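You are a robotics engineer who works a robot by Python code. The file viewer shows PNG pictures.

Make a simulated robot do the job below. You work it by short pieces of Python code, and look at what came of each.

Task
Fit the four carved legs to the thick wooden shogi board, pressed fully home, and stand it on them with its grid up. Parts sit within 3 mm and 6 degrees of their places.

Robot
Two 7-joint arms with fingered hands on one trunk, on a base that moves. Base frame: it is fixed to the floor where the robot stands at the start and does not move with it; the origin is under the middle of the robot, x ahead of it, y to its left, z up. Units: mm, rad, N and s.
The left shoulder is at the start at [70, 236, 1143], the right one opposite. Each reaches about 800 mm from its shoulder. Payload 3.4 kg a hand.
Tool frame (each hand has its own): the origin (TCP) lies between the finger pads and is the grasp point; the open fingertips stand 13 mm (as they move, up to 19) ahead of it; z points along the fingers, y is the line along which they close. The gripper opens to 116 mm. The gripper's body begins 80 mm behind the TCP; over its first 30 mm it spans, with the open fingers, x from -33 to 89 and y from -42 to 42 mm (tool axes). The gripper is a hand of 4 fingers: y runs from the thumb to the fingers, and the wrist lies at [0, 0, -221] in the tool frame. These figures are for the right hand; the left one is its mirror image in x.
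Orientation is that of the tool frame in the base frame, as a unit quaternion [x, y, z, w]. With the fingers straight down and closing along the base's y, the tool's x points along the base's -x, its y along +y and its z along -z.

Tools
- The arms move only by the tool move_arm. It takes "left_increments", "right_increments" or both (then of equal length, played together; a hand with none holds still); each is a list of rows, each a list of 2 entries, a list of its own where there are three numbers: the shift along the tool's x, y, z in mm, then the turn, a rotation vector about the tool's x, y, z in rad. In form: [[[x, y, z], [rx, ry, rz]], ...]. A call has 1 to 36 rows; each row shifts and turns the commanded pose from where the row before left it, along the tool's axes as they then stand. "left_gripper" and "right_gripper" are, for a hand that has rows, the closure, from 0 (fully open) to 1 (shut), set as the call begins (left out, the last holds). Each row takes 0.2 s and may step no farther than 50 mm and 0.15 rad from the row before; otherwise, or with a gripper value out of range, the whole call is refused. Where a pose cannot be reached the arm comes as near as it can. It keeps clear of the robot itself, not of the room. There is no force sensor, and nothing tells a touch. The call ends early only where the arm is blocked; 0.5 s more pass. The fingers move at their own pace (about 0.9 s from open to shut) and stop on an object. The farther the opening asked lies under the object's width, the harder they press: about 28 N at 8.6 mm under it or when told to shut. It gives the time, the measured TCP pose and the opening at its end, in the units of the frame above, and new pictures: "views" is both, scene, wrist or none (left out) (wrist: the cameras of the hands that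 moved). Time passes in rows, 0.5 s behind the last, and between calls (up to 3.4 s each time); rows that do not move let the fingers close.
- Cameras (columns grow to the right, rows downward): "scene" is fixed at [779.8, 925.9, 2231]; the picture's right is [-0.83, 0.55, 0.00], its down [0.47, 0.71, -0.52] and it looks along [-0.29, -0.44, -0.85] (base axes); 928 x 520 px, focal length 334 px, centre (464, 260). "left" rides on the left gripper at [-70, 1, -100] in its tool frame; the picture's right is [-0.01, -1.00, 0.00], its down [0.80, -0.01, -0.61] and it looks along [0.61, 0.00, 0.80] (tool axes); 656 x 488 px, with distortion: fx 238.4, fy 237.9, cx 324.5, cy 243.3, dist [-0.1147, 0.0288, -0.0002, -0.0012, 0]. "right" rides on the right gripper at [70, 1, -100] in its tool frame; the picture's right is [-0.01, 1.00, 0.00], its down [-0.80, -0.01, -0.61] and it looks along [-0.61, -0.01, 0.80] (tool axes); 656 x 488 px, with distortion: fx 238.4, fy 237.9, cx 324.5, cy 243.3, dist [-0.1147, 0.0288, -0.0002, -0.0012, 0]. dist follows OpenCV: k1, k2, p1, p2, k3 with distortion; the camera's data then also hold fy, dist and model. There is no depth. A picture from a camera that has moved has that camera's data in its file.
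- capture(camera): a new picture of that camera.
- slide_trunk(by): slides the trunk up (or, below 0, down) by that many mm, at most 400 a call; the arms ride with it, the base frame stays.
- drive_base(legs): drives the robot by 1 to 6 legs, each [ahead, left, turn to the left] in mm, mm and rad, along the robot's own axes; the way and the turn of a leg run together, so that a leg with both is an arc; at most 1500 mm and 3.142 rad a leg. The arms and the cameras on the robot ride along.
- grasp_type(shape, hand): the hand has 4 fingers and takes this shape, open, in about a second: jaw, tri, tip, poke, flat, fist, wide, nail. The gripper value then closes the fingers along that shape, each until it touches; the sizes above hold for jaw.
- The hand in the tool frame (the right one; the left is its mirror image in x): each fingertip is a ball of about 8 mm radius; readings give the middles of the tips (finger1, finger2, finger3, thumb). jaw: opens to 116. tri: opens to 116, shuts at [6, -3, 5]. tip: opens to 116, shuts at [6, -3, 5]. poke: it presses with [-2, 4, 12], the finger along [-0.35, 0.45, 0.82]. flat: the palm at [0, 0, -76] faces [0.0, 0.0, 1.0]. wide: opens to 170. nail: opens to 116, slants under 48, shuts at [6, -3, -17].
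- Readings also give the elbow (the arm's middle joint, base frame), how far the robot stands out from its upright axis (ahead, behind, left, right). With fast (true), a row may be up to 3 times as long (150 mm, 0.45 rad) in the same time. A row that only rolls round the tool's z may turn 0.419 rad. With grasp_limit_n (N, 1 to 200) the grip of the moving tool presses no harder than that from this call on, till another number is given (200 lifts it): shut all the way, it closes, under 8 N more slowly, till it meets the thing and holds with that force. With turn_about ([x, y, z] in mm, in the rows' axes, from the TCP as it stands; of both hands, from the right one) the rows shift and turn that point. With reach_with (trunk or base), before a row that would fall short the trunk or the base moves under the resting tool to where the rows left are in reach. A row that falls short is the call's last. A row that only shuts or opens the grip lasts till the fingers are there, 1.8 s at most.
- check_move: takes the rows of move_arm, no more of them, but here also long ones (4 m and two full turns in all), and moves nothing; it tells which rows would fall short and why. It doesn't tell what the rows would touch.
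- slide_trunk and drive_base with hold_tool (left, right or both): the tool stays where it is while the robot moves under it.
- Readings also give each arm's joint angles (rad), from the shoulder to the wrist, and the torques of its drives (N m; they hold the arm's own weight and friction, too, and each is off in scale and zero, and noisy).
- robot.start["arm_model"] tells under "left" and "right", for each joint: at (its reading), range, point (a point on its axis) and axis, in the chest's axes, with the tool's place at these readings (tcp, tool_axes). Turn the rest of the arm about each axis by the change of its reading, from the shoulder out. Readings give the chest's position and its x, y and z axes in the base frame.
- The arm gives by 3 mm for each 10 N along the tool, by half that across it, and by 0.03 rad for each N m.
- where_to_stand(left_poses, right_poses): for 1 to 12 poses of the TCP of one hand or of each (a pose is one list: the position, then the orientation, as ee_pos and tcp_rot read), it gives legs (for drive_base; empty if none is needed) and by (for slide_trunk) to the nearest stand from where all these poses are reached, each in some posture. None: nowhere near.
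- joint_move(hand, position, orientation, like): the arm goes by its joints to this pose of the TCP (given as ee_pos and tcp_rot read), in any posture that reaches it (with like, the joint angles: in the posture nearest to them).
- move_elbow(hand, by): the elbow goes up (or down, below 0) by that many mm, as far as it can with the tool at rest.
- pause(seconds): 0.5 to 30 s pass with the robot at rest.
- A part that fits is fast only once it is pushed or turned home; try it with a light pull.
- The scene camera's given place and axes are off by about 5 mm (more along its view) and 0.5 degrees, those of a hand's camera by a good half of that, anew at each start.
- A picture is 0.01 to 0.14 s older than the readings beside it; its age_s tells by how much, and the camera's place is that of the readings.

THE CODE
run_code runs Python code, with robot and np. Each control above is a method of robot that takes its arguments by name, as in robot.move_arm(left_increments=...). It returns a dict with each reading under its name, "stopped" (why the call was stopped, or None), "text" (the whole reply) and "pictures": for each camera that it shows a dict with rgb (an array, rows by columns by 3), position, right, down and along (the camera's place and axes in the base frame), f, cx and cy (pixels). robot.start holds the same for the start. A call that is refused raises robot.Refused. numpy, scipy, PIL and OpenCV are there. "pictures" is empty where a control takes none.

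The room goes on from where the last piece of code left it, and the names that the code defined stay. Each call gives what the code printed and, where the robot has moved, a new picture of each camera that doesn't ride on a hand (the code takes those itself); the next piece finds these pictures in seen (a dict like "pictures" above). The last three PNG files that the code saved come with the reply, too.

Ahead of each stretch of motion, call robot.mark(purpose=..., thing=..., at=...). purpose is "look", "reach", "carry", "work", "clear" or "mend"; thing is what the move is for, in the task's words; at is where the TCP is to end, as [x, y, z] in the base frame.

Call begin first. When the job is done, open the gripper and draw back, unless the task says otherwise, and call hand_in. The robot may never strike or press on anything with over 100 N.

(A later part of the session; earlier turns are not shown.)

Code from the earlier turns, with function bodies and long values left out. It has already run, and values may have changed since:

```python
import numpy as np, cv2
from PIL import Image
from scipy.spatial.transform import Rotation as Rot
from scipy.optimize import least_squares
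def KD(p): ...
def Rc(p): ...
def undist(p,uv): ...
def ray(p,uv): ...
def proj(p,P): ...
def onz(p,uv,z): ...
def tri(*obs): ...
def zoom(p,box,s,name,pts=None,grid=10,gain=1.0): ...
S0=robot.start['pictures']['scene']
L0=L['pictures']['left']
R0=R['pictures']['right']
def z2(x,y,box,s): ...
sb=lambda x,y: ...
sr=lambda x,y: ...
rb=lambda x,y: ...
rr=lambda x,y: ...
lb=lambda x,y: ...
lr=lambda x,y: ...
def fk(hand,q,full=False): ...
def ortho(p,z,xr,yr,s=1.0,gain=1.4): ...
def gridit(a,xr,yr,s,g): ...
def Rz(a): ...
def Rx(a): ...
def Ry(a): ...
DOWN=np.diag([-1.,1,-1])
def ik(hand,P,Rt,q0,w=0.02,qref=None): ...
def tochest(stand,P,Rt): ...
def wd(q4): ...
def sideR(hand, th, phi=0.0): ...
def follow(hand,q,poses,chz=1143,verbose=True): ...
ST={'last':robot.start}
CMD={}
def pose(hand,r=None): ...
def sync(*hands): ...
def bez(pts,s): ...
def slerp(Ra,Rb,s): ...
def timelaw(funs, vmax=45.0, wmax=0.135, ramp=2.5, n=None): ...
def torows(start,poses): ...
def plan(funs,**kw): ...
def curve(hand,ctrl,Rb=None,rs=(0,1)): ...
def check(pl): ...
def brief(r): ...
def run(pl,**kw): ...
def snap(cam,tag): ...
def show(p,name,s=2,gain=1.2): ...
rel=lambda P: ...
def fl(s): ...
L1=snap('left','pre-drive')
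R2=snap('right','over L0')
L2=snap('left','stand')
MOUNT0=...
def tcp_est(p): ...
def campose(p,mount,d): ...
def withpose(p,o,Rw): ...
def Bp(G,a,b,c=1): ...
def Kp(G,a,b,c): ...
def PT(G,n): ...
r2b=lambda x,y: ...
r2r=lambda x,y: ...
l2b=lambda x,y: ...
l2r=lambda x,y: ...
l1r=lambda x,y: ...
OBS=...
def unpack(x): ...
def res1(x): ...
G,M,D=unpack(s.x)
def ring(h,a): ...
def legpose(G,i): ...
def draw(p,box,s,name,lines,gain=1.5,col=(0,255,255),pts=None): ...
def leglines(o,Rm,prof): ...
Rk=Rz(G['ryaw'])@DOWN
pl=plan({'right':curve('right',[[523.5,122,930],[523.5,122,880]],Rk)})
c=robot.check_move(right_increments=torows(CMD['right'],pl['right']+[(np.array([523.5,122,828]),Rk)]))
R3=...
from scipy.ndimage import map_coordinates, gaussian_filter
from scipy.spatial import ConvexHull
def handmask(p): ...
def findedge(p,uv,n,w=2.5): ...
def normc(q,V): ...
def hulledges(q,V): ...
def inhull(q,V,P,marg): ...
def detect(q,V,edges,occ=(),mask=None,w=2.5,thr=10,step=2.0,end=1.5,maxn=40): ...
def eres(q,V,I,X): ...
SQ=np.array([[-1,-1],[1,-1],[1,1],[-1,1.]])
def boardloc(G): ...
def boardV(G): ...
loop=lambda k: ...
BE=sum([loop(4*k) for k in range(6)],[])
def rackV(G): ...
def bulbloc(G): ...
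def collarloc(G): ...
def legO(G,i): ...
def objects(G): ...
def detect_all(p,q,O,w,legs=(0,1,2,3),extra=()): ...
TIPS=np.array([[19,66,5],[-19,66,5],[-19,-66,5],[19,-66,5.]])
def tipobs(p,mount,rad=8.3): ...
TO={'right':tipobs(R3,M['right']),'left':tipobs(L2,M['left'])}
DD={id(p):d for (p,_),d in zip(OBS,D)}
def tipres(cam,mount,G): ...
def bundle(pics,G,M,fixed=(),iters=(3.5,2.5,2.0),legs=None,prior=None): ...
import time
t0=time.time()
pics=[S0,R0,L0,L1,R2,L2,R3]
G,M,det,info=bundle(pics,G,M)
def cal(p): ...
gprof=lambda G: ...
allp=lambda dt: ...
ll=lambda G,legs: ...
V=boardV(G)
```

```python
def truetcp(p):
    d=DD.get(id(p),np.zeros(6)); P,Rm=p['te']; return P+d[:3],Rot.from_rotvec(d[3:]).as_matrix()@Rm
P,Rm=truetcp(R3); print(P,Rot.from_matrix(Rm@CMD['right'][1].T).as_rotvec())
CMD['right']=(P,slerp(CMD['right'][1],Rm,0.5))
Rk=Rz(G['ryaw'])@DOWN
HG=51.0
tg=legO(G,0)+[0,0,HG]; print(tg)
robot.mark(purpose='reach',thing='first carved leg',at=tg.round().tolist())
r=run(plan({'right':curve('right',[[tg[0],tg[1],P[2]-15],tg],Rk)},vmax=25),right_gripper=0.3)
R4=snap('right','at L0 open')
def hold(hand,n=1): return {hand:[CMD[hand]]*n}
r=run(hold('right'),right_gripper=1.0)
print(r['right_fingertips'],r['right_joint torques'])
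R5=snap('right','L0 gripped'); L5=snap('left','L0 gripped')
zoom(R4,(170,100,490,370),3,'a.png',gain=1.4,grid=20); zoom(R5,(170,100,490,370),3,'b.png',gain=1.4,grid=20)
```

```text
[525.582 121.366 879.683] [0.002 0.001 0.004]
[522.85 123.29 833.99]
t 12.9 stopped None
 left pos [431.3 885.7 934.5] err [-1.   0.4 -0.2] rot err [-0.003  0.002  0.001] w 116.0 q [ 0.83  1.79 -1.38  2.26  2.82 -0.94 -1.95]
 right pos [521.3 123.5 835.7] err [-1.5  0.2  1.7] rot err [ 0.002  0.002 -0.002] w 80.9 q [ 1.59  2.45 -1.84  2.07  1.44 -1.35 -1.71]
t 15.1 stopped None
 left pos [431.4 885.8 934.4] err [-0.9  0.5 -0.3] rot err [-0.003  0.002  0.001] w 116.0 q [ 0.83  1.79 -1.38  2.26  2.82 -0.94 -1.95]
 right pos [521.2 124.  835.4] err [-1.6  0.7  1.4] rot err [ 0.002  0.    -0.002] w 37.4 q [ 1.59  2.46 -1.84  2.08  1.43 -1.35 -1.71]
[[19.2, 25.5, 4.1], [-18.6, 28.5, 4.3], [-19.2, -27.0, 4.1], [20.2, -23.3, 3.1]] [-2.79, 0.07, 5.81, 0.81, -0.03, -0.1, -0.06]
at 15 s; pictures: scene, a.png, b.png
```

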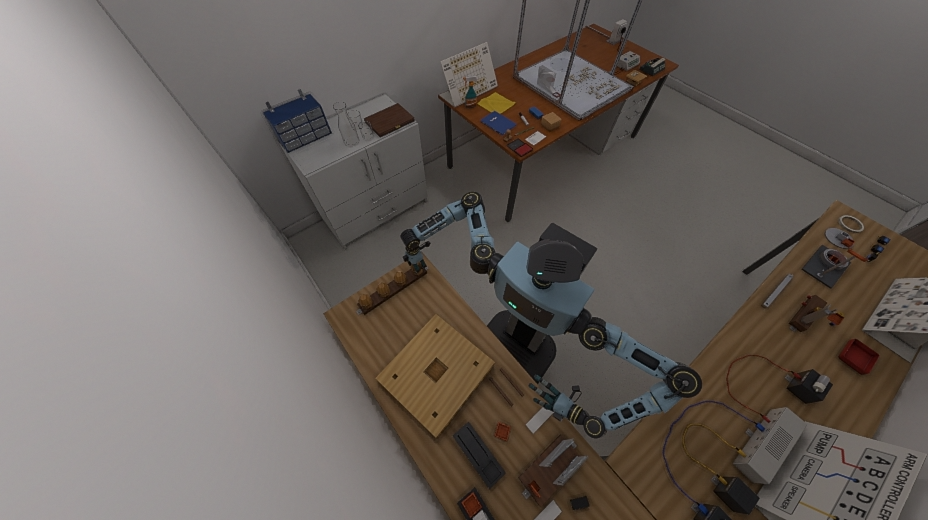

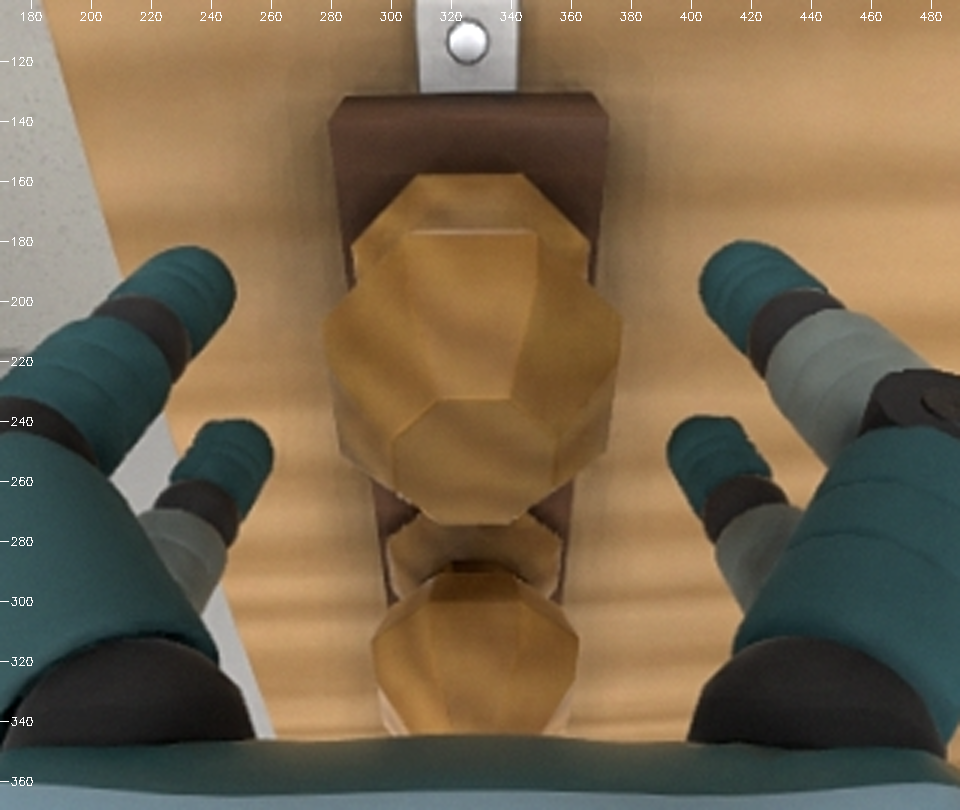

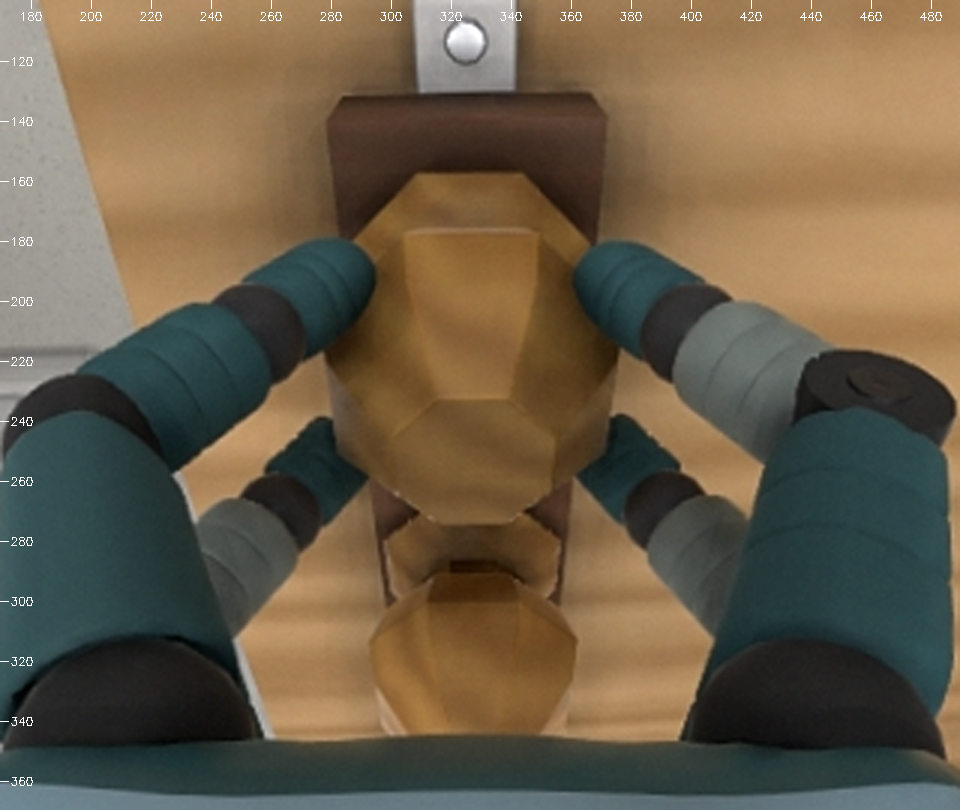

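```python
Rb_=Rz(G['byaw'])@DOWN
def holeP(n,G_=None): return PT(G_ or G,'h.'+n)
def chain(hand,segs):
    # segs: list of (control points, end rotation, (s0,s1) of the turn); joined into one path by length
    P,Rm=CMD[hand]; fs=[]; Ls=[]
    for ctrl,Rb,rs in segs:
        Rb=Rm if Rb is None else Rb
        def mk(P,Rm,ctrl,Rb,rs):
            def f(s):
                u=np.clip((s-rs[0])/(rs[1]-rs[0]),0,1); return bez([P]+list(ctrl),s),slerp(Rm,Rb,u)
            return f
        fs.append(mk(P,Rm,ctrl,Rb,rs)); P,Rm=np.array(ctrl[-1],float),Rb
    return fs
def multi(hand,fs,speeds,vend=6.,acc=11.,wmax=0.13):
    # dense samples -> rows, with a speed cap per segment and limited change of step
    Ps=[];Rs=[];vs=[]
    for f,v in zip(fs,speeds):
        for s in np.linspace(0,1,121)[(1 if Ps else 0):]:
            p,r=f(s); Ps.append(p);Rs.append(r);vs.append(v)
    Ps=np.array(Ps); vs=np.array(vs,float)
    dl=np.array([max(np.linalg.norm(Ps[i+1]-Ps[i]),Rot.from_matrix(Rs[i].T@Rs[i+1]).magnitude()*45/wmax,1e-6) for i in range(len(Ps)-1)])
    vs[0]=min(vs[0],vend); vs[-1]=min(vs[-1],vend)
    for i in range(1,len(vs)): vs[i]=min(vs[i],np.sqrt(vs[i-1]**2+2*acc*dl[i-1]))
    for i in range(len(vs)-2,-1,-1): vs[i]=min(vs[i],np.sqrt(vs[i+1]**2+2*acc*dl[i]))
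    T=np.r_[0,np.cumsum(dl/(0.5*(vs[1:]+vs[:-1])))]; N=int(np.ceil(T[-1]))
    out=[]
    for k in np.interp(np.arange(1,N+1)/N*T[-1],T,np.arange(len(T))):
        i=min(int(k),len(Ps)-2); u=k-i; out.append(((1-u)*Ps[i]+u*Ps[i+1],slerp(Rs[i],Rs[i+1],u)))
    return {hand:out}
def carry(hole,zh,P_end=None):
    P=CMD['right'][0]; h=holeP(hole); e=np.array([h[0],h[1],zh]) if P_end is None else P_end
    up=P+[0,0,28]
    fs=chain('right',[([up],None,(0,1)),([[up[0],up[1],950],[up[0]-5,up[1]+90,945],[e[0],e[1],945],e],Rb_,(0.25,0.85))])
    return multi('right',fs,[12,46]),e
pl,e=carry('FL',907); print(len(pl['right']),e); print(np.array([p for p,_ in pl['right']]).round())
c=check(pl)
if 'every row is in reach' in c['text']:
    robot.mark(purpose='carry',thing='first carved leg',at=[round(e[0]),round(e[1]),862])
    r=run(pl); print(r['right_fingertips'])
    R6=snap('right','hover FL'); L6=snap('left','hover FL')
    show(R6,'a.png'); zoom(L6,(270,215,370,315),10,'b.png',gain=1.6)
```

```text
21 [786.847 733.455 907.   ]
[[523. 123. 844.]
 [523. 123. 856.]
 [523. 124. 869.]
 [523. 129. 890.]
 [529. 152. 912.]
 [541. 190. 925.]
 [556. 232. 932.]
 [572. 274. 936.]
 [590. 315. 938.]
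 [607. 356. 939.]
 [625. 398. 939.]
 [644. 439. 939.]
 [663. 480. 938.]
 [682. 520. 937.]
 [701. 561. 935.]
 [721. 601. 932.]
 [741. 642. 929.]
 [759. 679. 925.]
 [774. 708. 920.]
 [783. 726. 914.]
 [787. 733. 907.]]
every row is in reach
right fingertips at the last pose, as now bent (base frame): [[762.0, 753.0, 903.0], [798.0, 766.0, 903.0], [813.0, 713.0, 903.0], [775.0, 706.0, 904.0]]
t 20.8 stopped None
 left pos [431.8 886.9 934.2] err [-0.5  1.6 -0.5] rot err [-0.003  0.002  0.001] w 116.0 q [ 0.9   1.78 -1.46  2.24  2.8  -0.94 -1.96]
 right pos [788.4 732.3 909.9] err [ 1.6 -1.2  2.9] rot err [-0.004 -0.001 -0.004] w 36.7 q [ 1.52  0.18 -1.52  0.97  1.5  -1.57 -0.76]
[[18.9, 23.2, 3.3], [-18.8, 26.5, 3.8], [-19.0, -25.5, 3.6], [20.2, -23.3, 3.1]]
at 21 s; pictures: scene, a.png, b.png
```

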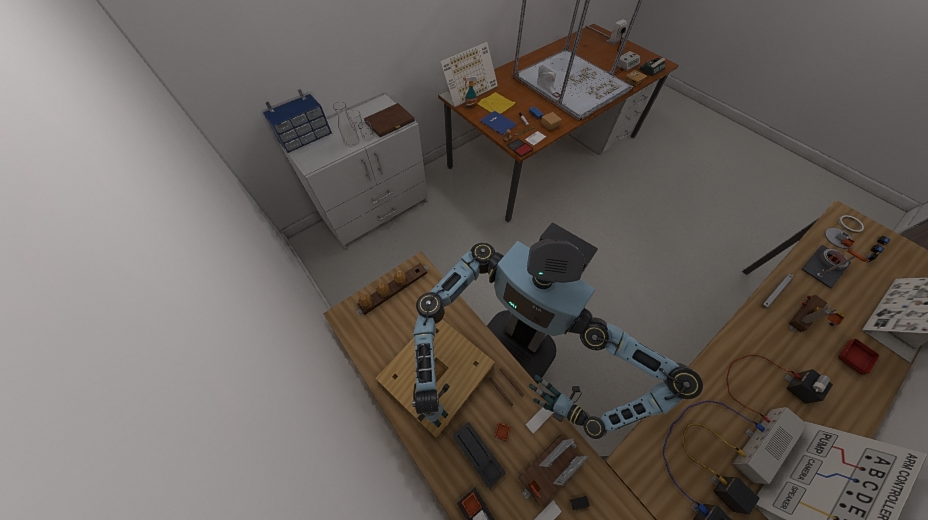

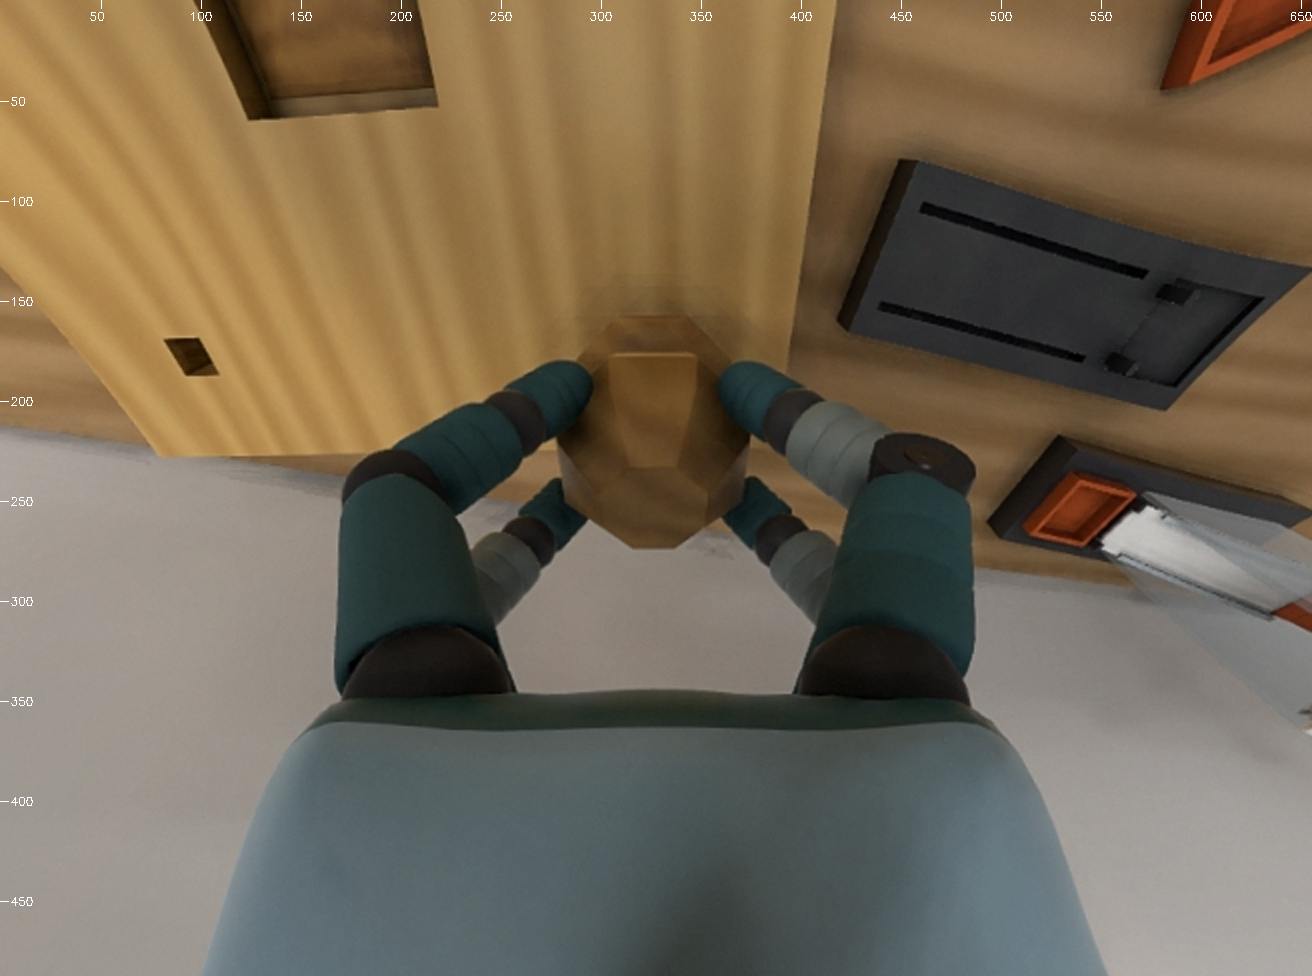

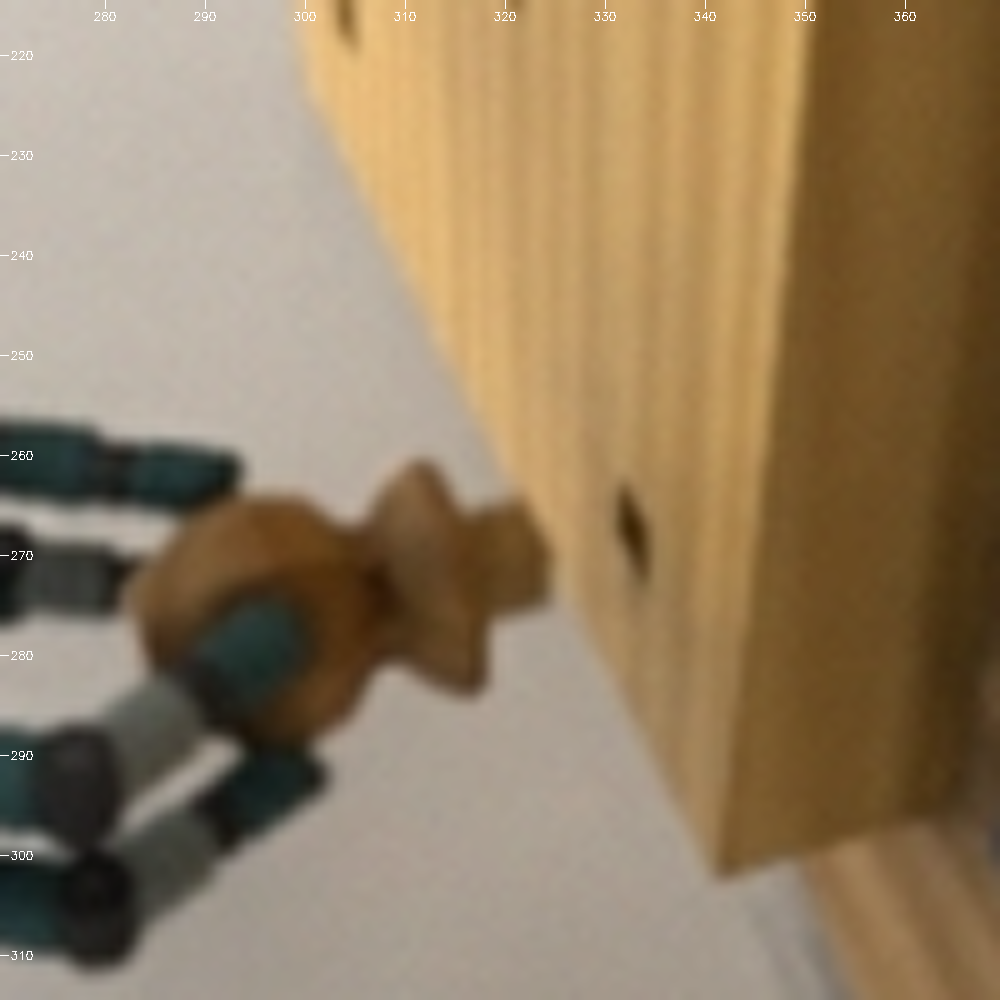

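```python
GRIPPOLY=[[(100,488),(130,390),(166,345),(168,245),(185,225),(228,200),(270,180),(290,179),(298,190),(285,215),(283,238),(296,258),(272,285),(248,312),(258,345),(396,345),(408,315),(380,285),(360,260),(372,238),(372,212),(357,190),(366,179),(390,182),(440,213),(470,216),(490,235),(488,350),(520,390),(556,488)]]
HALFPOLY=[[(100,488),(130,390),(160,345),(150,250),(180,215),(222,181),(243,181),(250,198),(232,238),(262,242),(258,270),(238,305),(255,343),(398,343),(412,305),(392,265),(392,240),(420,236),(402,198),(408,180),(430,180),(505,230),(495,350),(520,390),(556,488)]]
def refine(p,legs=(),extra=(),G_=None,ws=(5,2.5,2),use=('board','rack'),sig=(1.2,0.002)):
    G_=G_ or G; O=objects(G_); d=DD.get(id(p),np.zeros(6))
    for w in ws:
        q=withpose(p,*campose(p,M[p['cam']],d)); dt=detect_all(p,q,O,w,legs=legs,extra=extra)
        dt={n:v for n,v in dt.items() if len(v[0]) and n.rstrip('0123') in use}
        def f(d):
            q=withpose(p,*campose(p,M[p['cam']],d))
            e=np.concatenate([eres(q,O[n],I,X)/(0.3 if n=='board' else 0.6) for n,(I,X,_) in dt.items()])
            return np.r_[np.sign(e)*np.sqrt(np.log1p(e**2)),d/np.r_[[sig[0]]*3,[sig[1]]*3]]
        s=least_squares(f,d,x_scale=np.r_[[1]*3,[.003]*3]); d=s.x
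    DD[id(p)]=d; q=cal(p); cov=np.linalg.inv(s.jac.T@s.jac)
    print(p['tag'],p['cam'],'d',d.round(3),'sd',np.sqrt(np.diag(cov)).round(3),{n:(len(I),round(float(np.median(np.abs(eres(q,O[n],I,X)))),2)) for n,(I,X,_) in dt.items()})
    return dt
R4['poly']=HALFPOLY; R5['poly']=GRIPPOLY; R6['poly']=GRIPPOLY
d4=refine(R4,legs=(0,1,2,3),use=('board','rack','col','bulb')); d5=refine(R5,legs=(0,1,2,3),use=('board','rack','col','bulb'))
def legintool(p,i):
    P,Rm=truetcp(p); return Rm.T@(legO(G,i)-P),Rm.T@Rz(G['ryaw'])
for p in (R4,R5): t,Rm=legintool(p,0); print(t,Rot.from_matrix(Rm@DOWN).as_rotvec(),truetcp(p)[0])
LT=legintool(R5,0)
def heldpose(p,LT):
    campose(p,M['right'],np.zeros(6)); P,Rm=truetcp(p); return P+Rm@LT[0],Rm@LT[1]
def legsolids(o,Rm): return [o+bulbloc(G)@Rm.T,o+collarloc(G)@Rm.T]
o,Rm=heldpose(R6,LT)
d6=refine(R6,extra=legsolids(o,Rm),use=('board',))
o,Rm=heldpose(R6,LT); print(Rz(-G['byaw'])@(o-holeP('FL')),Rot.from_matrix(Rz(-G['byaw'])@Rm).as_rotvec())
dl=refine(L6,extra=legsolids(o,Rm)+[o+np.r_[ring(-25,12),ring(120,60)]@Rm.T],legs=(1,2,3),use=('board',))
def tenonlines(o,Rm,hw=9,L=22):
    V=np.r_[np.c_[SQ*hw,np.full(4,G['hc'])],np.c_[SQ*hw,np.full(4,G['hc']-L)]]@Rm.T+o
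    return [V[[4,5,6,7,4]]]+[V[[k,k+4]] for k in range(4)]
V=boardV(G)
draw(cal(R6),(20,0,440,300),3,'a.png',[V[list(e)] for e in BE]+leglines(o,Rm,gprof(G)),pts=allp(d6))
draw(cal(L6),(275,245,355,310),14,'b.png',[V[list(e)] for e in BE]+leglines(o,Rm,gprof(G))+tenonlines(o,Rm),gain=1.6)
draw(cal(R4),(265,145,390,290),8,'c.png',ll(G,(0,)),pts=allp(d4));
```

```text
at L0 open right d [ 0.053 -0.747 -0.866 -0.     0.     0.   ] sd [0.066 0.041 0.088 0.    0.    0.   ] {'board': (129, 0.08), 'rack': (37, 0.22), 'bulb0': (81, 0.16), 'col0': (54, 0.04), 'bulb1': (35, 0.29), 'col1': (28, 0.45)}
L0 gripped right d [ 0.232 -0.866 -0.794 -0.     0.001  0.001] sd [0.074 0.066 0.102 0.    0.    0.   ] {'board': (130, 0.1), 'rack': (34, 0.28), 'bulb0': (31, 0.1), 'col0': (41, 0.18), 'bulb1': (33, 0.29), 'col1': (24, 0.29)}
[-1.433  0.424 51.53 ] [ 0.002 -0.002 -0.001] [521.581 122.637 834.522]
[-1.234  0.05  51.36 ] [ 0.002 -0.001 -0.001] [521.689 123.032 834.351]
hover FL right d [-0.364 -0.332 -0.096  0.001 -0.001  0.002] sd [0.116 0.126 0.153 0.001 0.001 0.001] {'board': (163, 0.12)}
[ 2.069 -2.593 40.859] [-0.005 -0.003 -0.001]
hover FL left d [-0.035  0.127  0.065  0.002 -0.002  0.001] sd [0.315 0.517 0.421 0.001 0.001 0.001] {'board': (183, 0.15)}
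at 21 s; pictures: a.png, b.png, c.png
```

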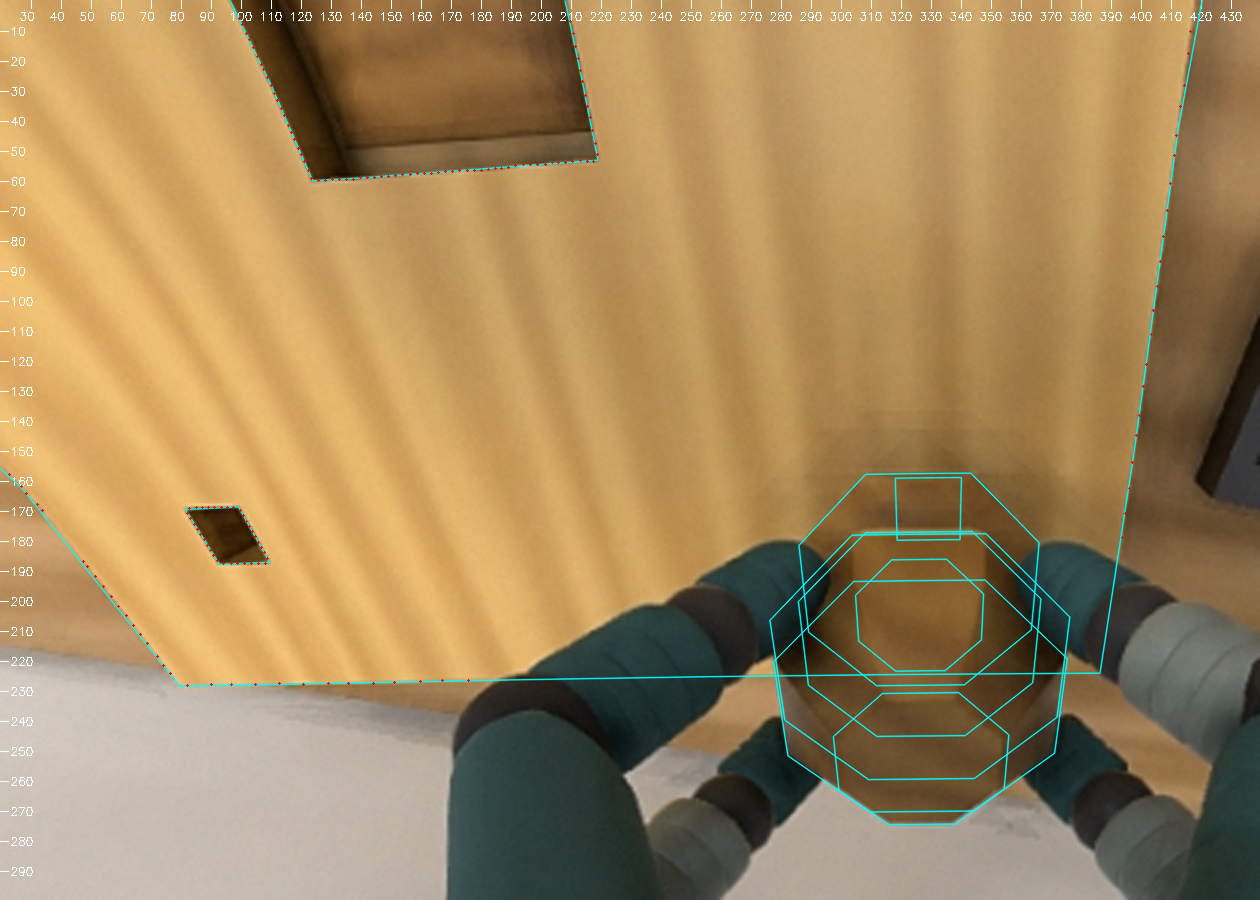

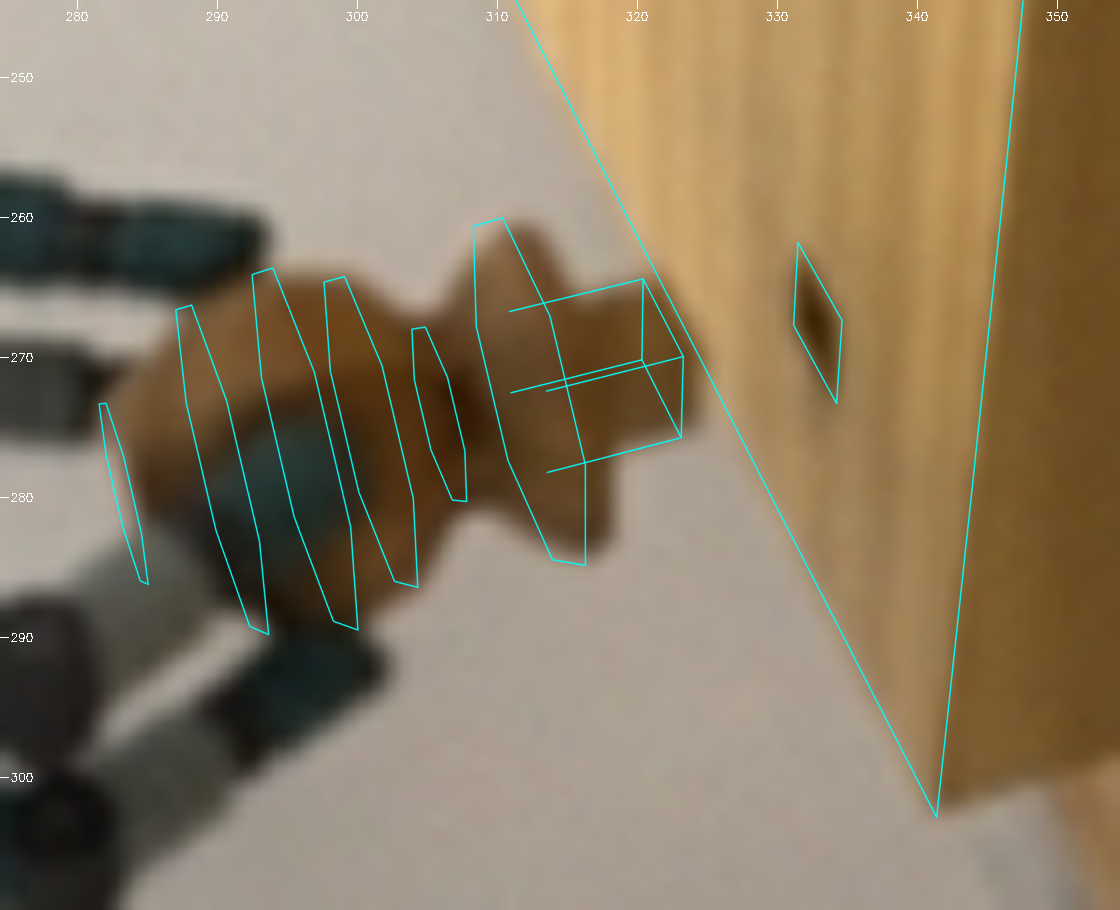

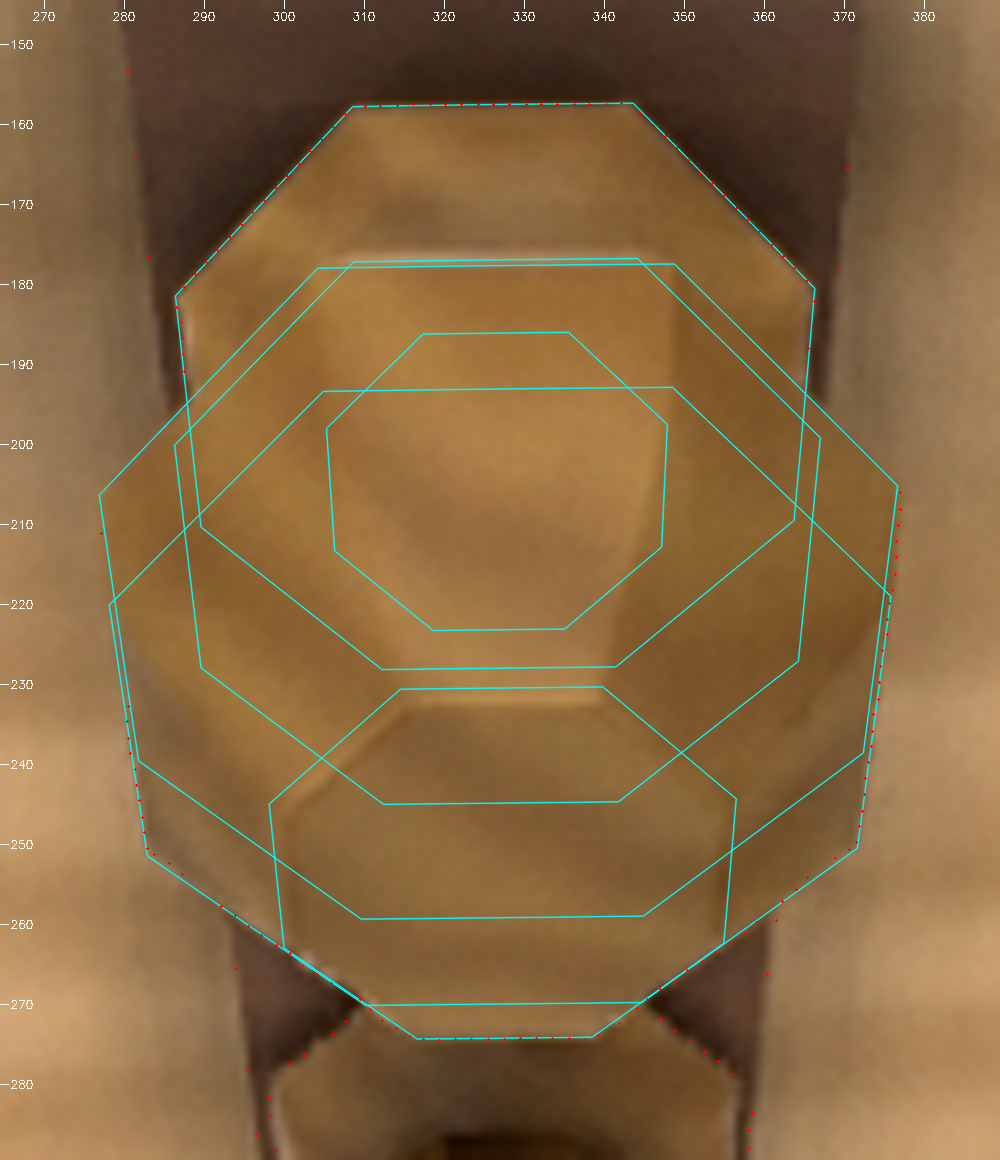

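```python
def toolcam(p):
    t,Rmc=MOUNT0[p['cam']]; m=M[p['cam']]; q=withpose(p,t+m[:3],Rot.from_rotvec(m[3:]).as_matrix()@Rmc); q['src']=p; return q
# vertex sets in the leg's frame; ring vertex k lies at angle 22.5+45k deg; edge (3,4) faces the robot
def handlegV(): return np.concatenate([ring(G['hc'],G['ac']),ring(G['h3'],G['a3']+0.5),ring(G['h4'],G['a4']),ring(70,12.6)])
HE=[(2,3),(3,4),(4,5), (11,12), (16+7,16+0),(16+0,16+1),(16+6,16+7),(16+1,16+2),(16+5,16+6), (24+3,24+4),(24+2,24+3),(24+4,24+5)]
def handedges(p,LT,thr=5):
    V=handlegV()@LT[1].T+LT[0]; q=toolcam(p)
    if 'mask' not in p: p['mask']=handmask(p)
    I,X,m=detect(q,V,HE,mask=p['mask'],w=2.5,thr=thr,step=1.5,end=3)
    return q,I,X,m
def edgemeans(p,LT):
    q,I,X,m=handedges(p,LT); e=eres(q,handlegV()@LT[1].T+LT[0],I,X)
    return {ed:(round(float(np.median(e[k])),2),int(k.sum()),round(float(np.std(e[k])),2)) for ed in HE for k in [(I[:,0]==ed[0])&(I[:,1]==ed[1])] if k.sum()>2}
E4=edgemeans(R4,legintool(R4,0)); E5=edgemeans(R5,LT); E6=edgemeans(R6,LT)
for ed in HE: print(ed,E4.get(ed),E5.get(ed),E6.get(ed))
a=draw(toolcam(R5),(270,145,385,290),6,'a.png',[],pts=handedges(R5,LT)[3],gain=1.8); b=draw(toolcam(R6),(270,145,385,290),6,'a.png',[],pts=handedges(R6,LT)[3],gain=1.8)
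Image.fromarray(np.hstack([a,b])).save('a.png')
```

```text
(2, 3) (0.01, 18, 0.06) (-0.31, 16, 0.07) (-0.03, 16, 0.12)
(3, 4) (0.0, 20, 0.06) (-0.12, 20, 0.07) (-0.2, 20, 0.31)
(4, 5) (0.01, 18, 0.04) (0.05, 14, 0.11) (-0.02, 9, 0.09)
(11, 12) (-0.65, 27, 0.9) (-1.28, 27, 0.19) (-0.67, 27, 0.79)
(23, 16) (-0.62, 3, 0.94) None (-1.77, 4, 0.62)
(16, 17) (-0.2, 19, 0.75) (-0.19, 9, 0.23) (0.83, 9, 0.1)
(22, 23) (-0.04, 18, 0.32) (-0.1, 8, 0.1) (0.61, 8, 0.05)
(17, 18) (0.03, 18, 0.12) None None
(21, 22) (0.15, 18, 0.19) None None
(27, 28) (-0.45, 12, 0.08) (-0.48, 12, 0.04) (-0.14, 12, 0.26)
(26, 27) (-1.78, 5, 0.89) (-0.11, 10, 1.09) (0.59, 10, 0.26)
(28, 29) (-0.26, 10, 0.05) (-0.14, 10, 0.04) None
at 21 s; pictures: a.png
```

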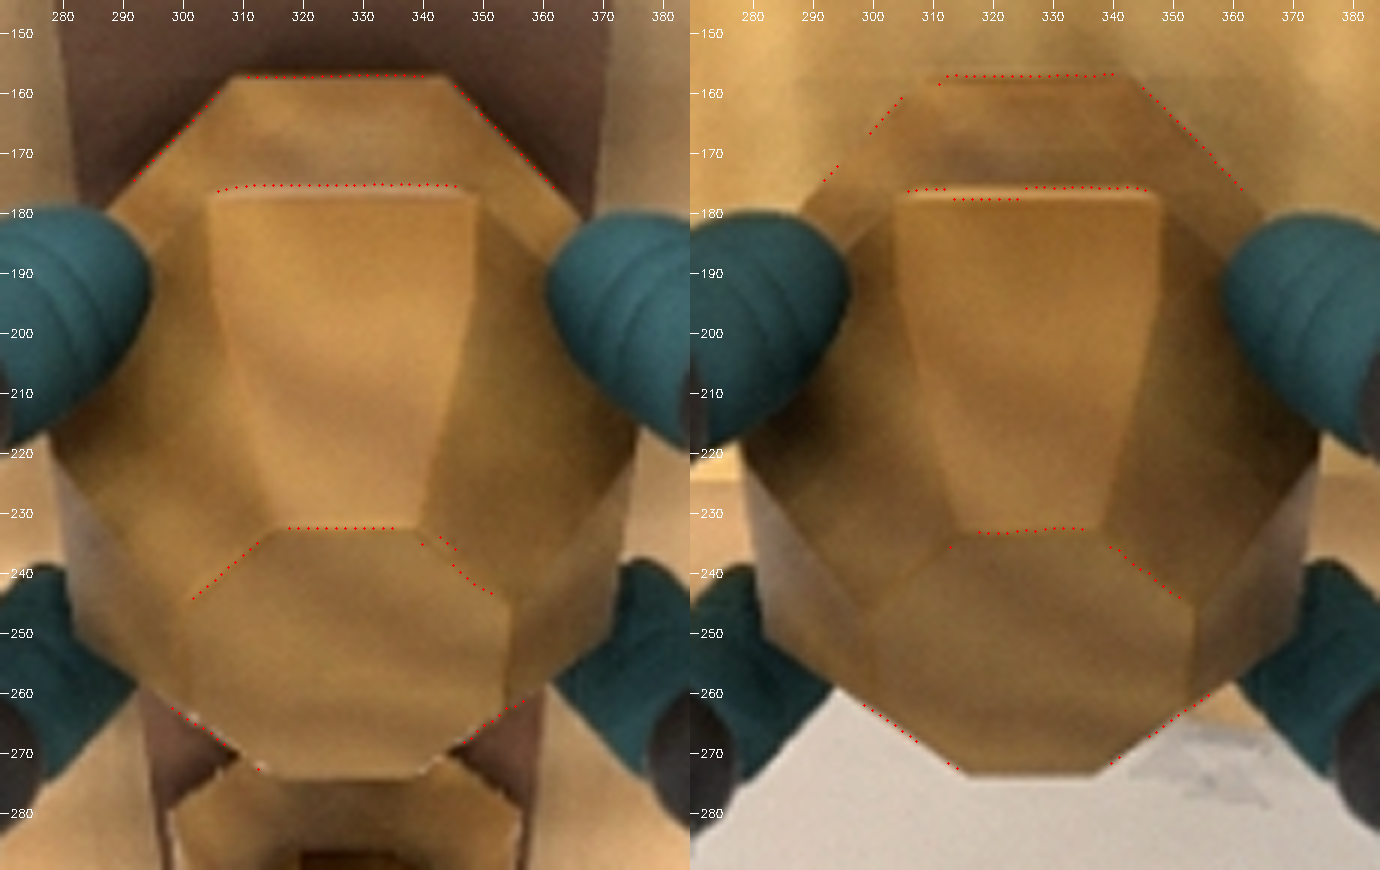

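```python
HE=[(2,3),(3,4),(4,5), (16+7,16+0),(16+0,16+1),(16+6,16+7),(16+1,16+2),(16+5,16+6), (24+3,24+4),(24+2,24+3),(24+4,24+5),(11,19),(12,20),(19,27),(20,28),(11,12)]
def tealmask(p):
    a=cv2.GaussianBlur(p['rgb'],(0,0),0.7).astype(float)
    m=((a[...,1]>a[...,0]*1.15)&(a[...,2]>a[...,0]*1.1)).astype(np.uint8)
    return cv2.dilate(m,np.ones((7,7),np.uint8))>0
def handedges(p,LT,thr=3.5,w=2.5,off=None):
    V=handlegV()@LT[1].T+LT[0]; q=toolcam(p)
    I,X,m=detect(q,V,HE,mask=tealmask(p),w=w,thr=thr,step=1.2,end=3)
    return q,I,X,m
LT4=legintool(R4,0); E4=edgemeans(R4,LT4); E5=edgemeans(R5,LT); E6=edgemeans(R6,LT)
for ed in HE: print(ed,E4.get(ed),E5.get(ed),E6.get(ed))
OFF={ed:(E4[ed][0] if ed in E4 and E4[ed][2]<0.4 else E5[ed][0] if ed in E5 and E5[ed][2]<0.4 else None) for ed in HE}
OFF[(11,12)]=None
print(OFF)
def fithand(p,LT0,sig=(1.5,0.015),verbose=True):
    x=np.zeros(6); V0=handlegV(); c=np.array([0,0,46.])
    def mk(x):
        Rm=Rot.from_rotvec(x[3:]).as_matrix()@LT0[1]; return LT0[0]+LT0[1]@c+x[:3]-Rm@c,Rm
    for w in (3.0,2.2):
        q,I,X,m=handedges(p,mk(x),w=w); k=np.array([OFF[tuple(e)] is not None for e in I]); I,X=I[k],X[k]; of=np.array([OFF[tuple(e)] for e in I])
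        def f(x):
            t,Rm=mk(x); e=(eres(q,V0@Rm.T+t,I,X)-of)/0.35
            return np.r_[np.sign(e)*np.sqrt(np.log1p(e**2))*0.7,x/np.r_[[sig[0]]*3,[sig[1]]*3]]
        s=least_squares(f,x,x_scale=np.r_[[1]*3,[.01]*3]); x=s.x
    if verbose: print('in hand shift',x.round(3),'sd',np.sqrt(np.diag(np.linalg.inv(s.jac.T@s.jac))).round(3),len(I))
    return mk(x)
LT5=fithand(R5,LT); LT6=fithand(R6,LT)
def report(p,LT,hole):
    o,Rm=heldpose(p,LT); B=Rz(-G['byaw'])
    tip=B@(o+Rm@[0,0,G['hc']-22]-holeP(hole)); rv=Rot.from_matrix(B@Rm).as_rotvec()
    print('tenon tip from mortise',tip.round(2),'tilt',rv.round(4)); return tip,rv
report(R6,LT,'FL'); report(R6,LT6,'FL')
o,Rm=heldpose(R6,LT6)
draw(cal(L6),(275,245,355,310),14,'b.png',[V[list(e)] for e in BE]+leglines(o,Rm,gprof(G))+tenonlines(o,Rm),gain=1.6);
```

```text
(2, 3) (0.01, 23, 0.06) (-0.31, 23, 0.08) (-0.04, 23, 0.11)
(3, 4) (0.01, 25, 0.06) (-0.11, 25, 0.07) (-0.2, 25, 0.28)
(4, 5) (0.01, 23, 0.04) (0.04, 21, 0.11) (-0.02, 18, 0.12)
(23, 16) (-0.48, 3, 1.04) None (-1.71, 4, 0.57)
(16, 17) (-0.19, 22, 0.57) (-0.27, 13, 0.58) (0.8, 13, 0.13)
(22, 23) (-0.02, 21, 0.29) (-0.04, 14, 0.18) (0.58, 13, 0.06)
(17, 18) (0.05, 22, 0.12) (-0.37, 13, 0.12) (0.71, 11, 0.12)
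(21, 22) (0.14, 22, 0.18) (0.55, 11, 0.19) (0.24, 13, 0.23)
(27, 28) (-0.45, 15, 0.08) (-0.47, 15, 0.04) (-0.18, 15, 0.26)
(26, 27) (-1.43, 12, 1.18) (0.01, 12, 1.05) (0.57, 12, 0.24)
(28, 29) (-0.26, 12, 0.05) (-0.14, 12, 0.05) (0.78, 9, 0.69)
(11, 19) (-0.41, 9, 0.13) (0.5, 9, 0.07) (-0.3, 9, 0.1)
(12, 20) (0.3, 9, 1.1) (0.93, 9, 0.06) (0.19, 9, 0.13)
(19, 27) (0.17, 30, 0.18) (0.97, 30, 0.18) (0.06, 30, 0.19)
(20, 28) (-0.11, 17, 0.92) (0.63, 27, 0.81) (-0.19, 28, 0.5)
(11, 12) (-0.65, 33, 0.91) (-1.28, 33, 0.18) (-0.7, 33, 0.8)
{(2, 3): 0.01, (3, 4): 0.01, (4, 5): 0.01, (23, 16): None, (16, 17): None, (22, 23): -0.02, (17, 18): 0.05, (21, 22): 0.14, (27, 28): -0.45, (26, 27): None, (28, 29): -0.26, (11, 19): -0.41, (12, 20): 0.93, (19, 27): 0.17, (20, 28): None, (11, 12): None}
in hand shift [ 0.188  0.155 -0.235  0.    -0.     0.008] sd [0.099 0.043 0.176 0.002 0.002 0.003] 183
in hand shift [-0.501 -0.109  0.915 -0.003  0.01   0.004] sd [0.112 0.051 0.185 0.002 0.002 0.003] 173
tenon tip from mortise [ 2.12 -2.68 24.88] tilt [-0.005 -0.003 -0.001]
tenon tip from mortise [ 1.97 -2.61 23.97] tilt [-0.002  0.007 -0.006]
at 21 s; pictures: b.png
```

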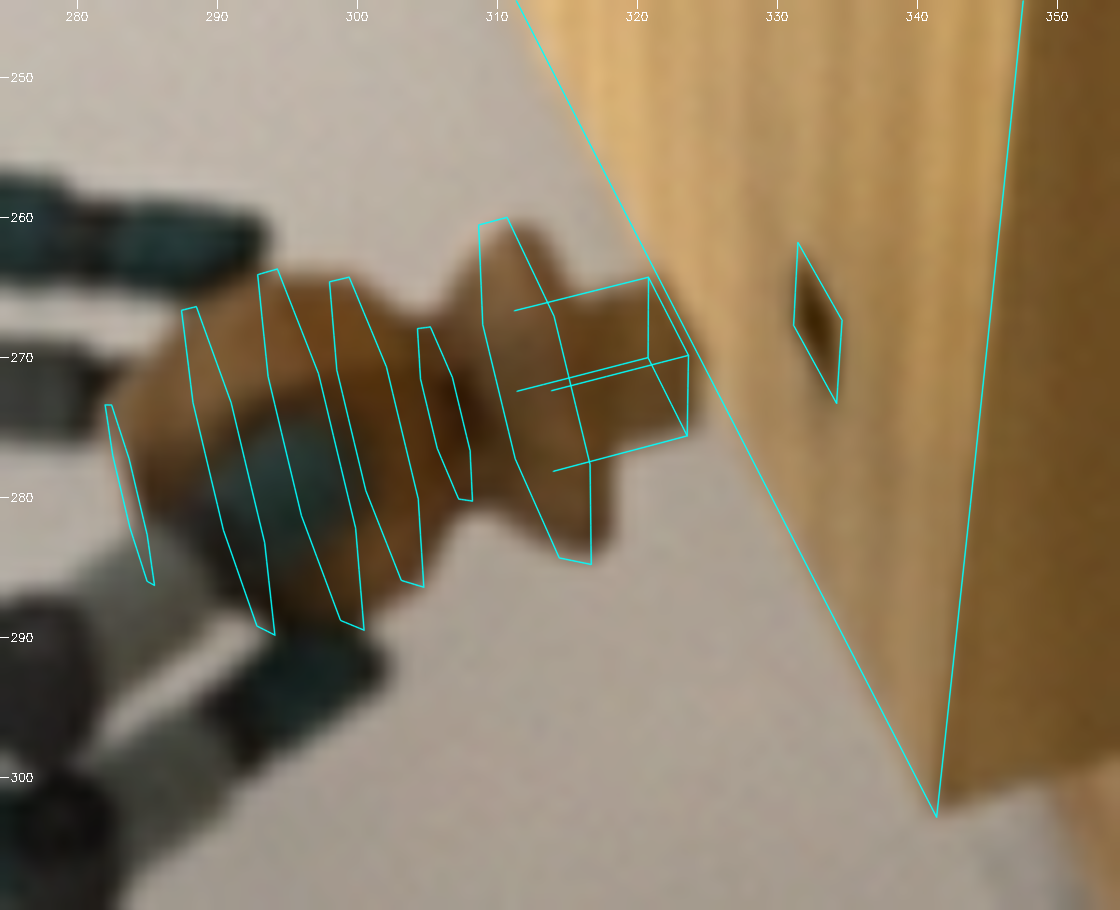

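```python
def correct(p,LT,hole,ztip,gain=1.0):
    # new commanded pose that puts the tenon's tip ztip over the mortise, leg upright
    o,Rl=heldpose(p,LT); P,Rm=truetcp(p)
    dR=slerp(np.eye(3),Rz(G['byaw'])@Rl.T,0.8)
    tip=o+Rl@[0,0,G['hc']-22]
    Pn=holeP(hole)+[0,0,ztip]-dR@(tip-P)
    d=Pn-P; d[:2]*=gain
    return CMD['right'][0]+d,dR@CMD['right'][1]
Pn,Rn=correct(R6,LT6,'FL',5.0); P=CMD['right'][0]; print(Pn-P)
r=run(plan({'right':curve('right',[[Pn[0],Pn[1],P[2]-6],Pn],Rn)},vmax=9))
def look(tag,hole,LTp,legs,placed=()):
    p=snap('right',tag); l=snap('left',tag); p['poly']=GRIPPOLY
    LTn=fithand(p,LTp); o,Rm=heldpose(p,LTn)
    ex=legsolids(o,Rm)+sum([legsolids(holeP(h)+[0,0,-2],Rz(G['byaw'])) for h in placed],[])
    dt=refine(p,extra=ex,use=('board',),legs=legs); report(p,LTn,hole); o,Rm=heldpose(p,LTn)
    refine(l,extra=ex+[o+np.r_[ring(-20,10),ring(120,60)]@Rm.T],legs=legs,use=('board',))
    V=boardV(G); u=proj(cal(l),holeP(hole)).astype(int); box=(u[0]-45,u[1]-27,u[0]+15,u[1]+28)
    b=draw(cal(l),box,11,'a.png',[V[list(e)] for e in BE]+leglines(o,Rm,gprof(G))+tenonlines(o,Rm,8),gain=1.6)
    a=draw(cal(l),box,11,'a.png',[],gain=1.6); Image.fromarray(np.hstack([a,b])).save('a.png')
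    draw(cal(p),(20,0,640,300),2,'b.png',[V[list(e)] for e in BE]+leglines(o,Rm,gprof(G)[:1]),pts=allp(dt))
    print(ST['last']['right_fingertips'],ST['last']['right_joint torques'])
    return p,l,LTn
R7,L7,LT7=look('low FL','FL',LT6,(1,2,3))
```

```text
[ -2.981   1.699 -18.975]
t 22.5 stopped None
 left pos [431.8 886.8 934.2] err [-0.5  1.5 -0.5] rot err [-0.003  0.002  0.001] w 116.0 q [ 0.9   1.78 -1.46  2.24  2.8  -0.94 -1.96]
 right pos [784.7 733.5 888.3] err [ 0.8 -1.7  0.3] rot err [-0.003 -0.001 -0.009] w 36.8 q [ 1.48  0.18 -1.53  0.98  1.48 -1.54 -0.75]
in hand shift [-0.094  0.034  0.103  0.004 -0.004 -0.007] sd [0.114 0.053 0.196 0.003 0.002 0.004] 166
low FL right d [ 0.025 -0.23   0.353  0.001 -0.001  0.001] sd [0.089 0.107 0.152 0.001 0.001 0.   ] {'board': (172, 0.12)}
tenon tip from mortise [0.33 0.63 3.04] tilt [-0.002 -0.003  0.001]
low FL left d [-0.083  0.022 -0.009  0.002 -0.002  0.001] sd [0.326 0.533 0.433 0.001 0.001 0.001] {'board': (171, 0.15)}
code16:13: RuntimeWarning: invalid value encountered in cast
  cv2.polylines(a,[np.round(uv*16).astype(np.int32)],False,col,1,cv2.LINE_AA,4)
[[18.9, 23.2, 3.3], [-18.8, 26.5, 3.8], [-19.0, -25.5, 3.6], [20.2, -23.3, 3.1]] [14.52, -0.4, 5.56, 0.82, 0.01, 0.0, -0.06]
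at 22 s; pictures: scene, a.png, b.png
```

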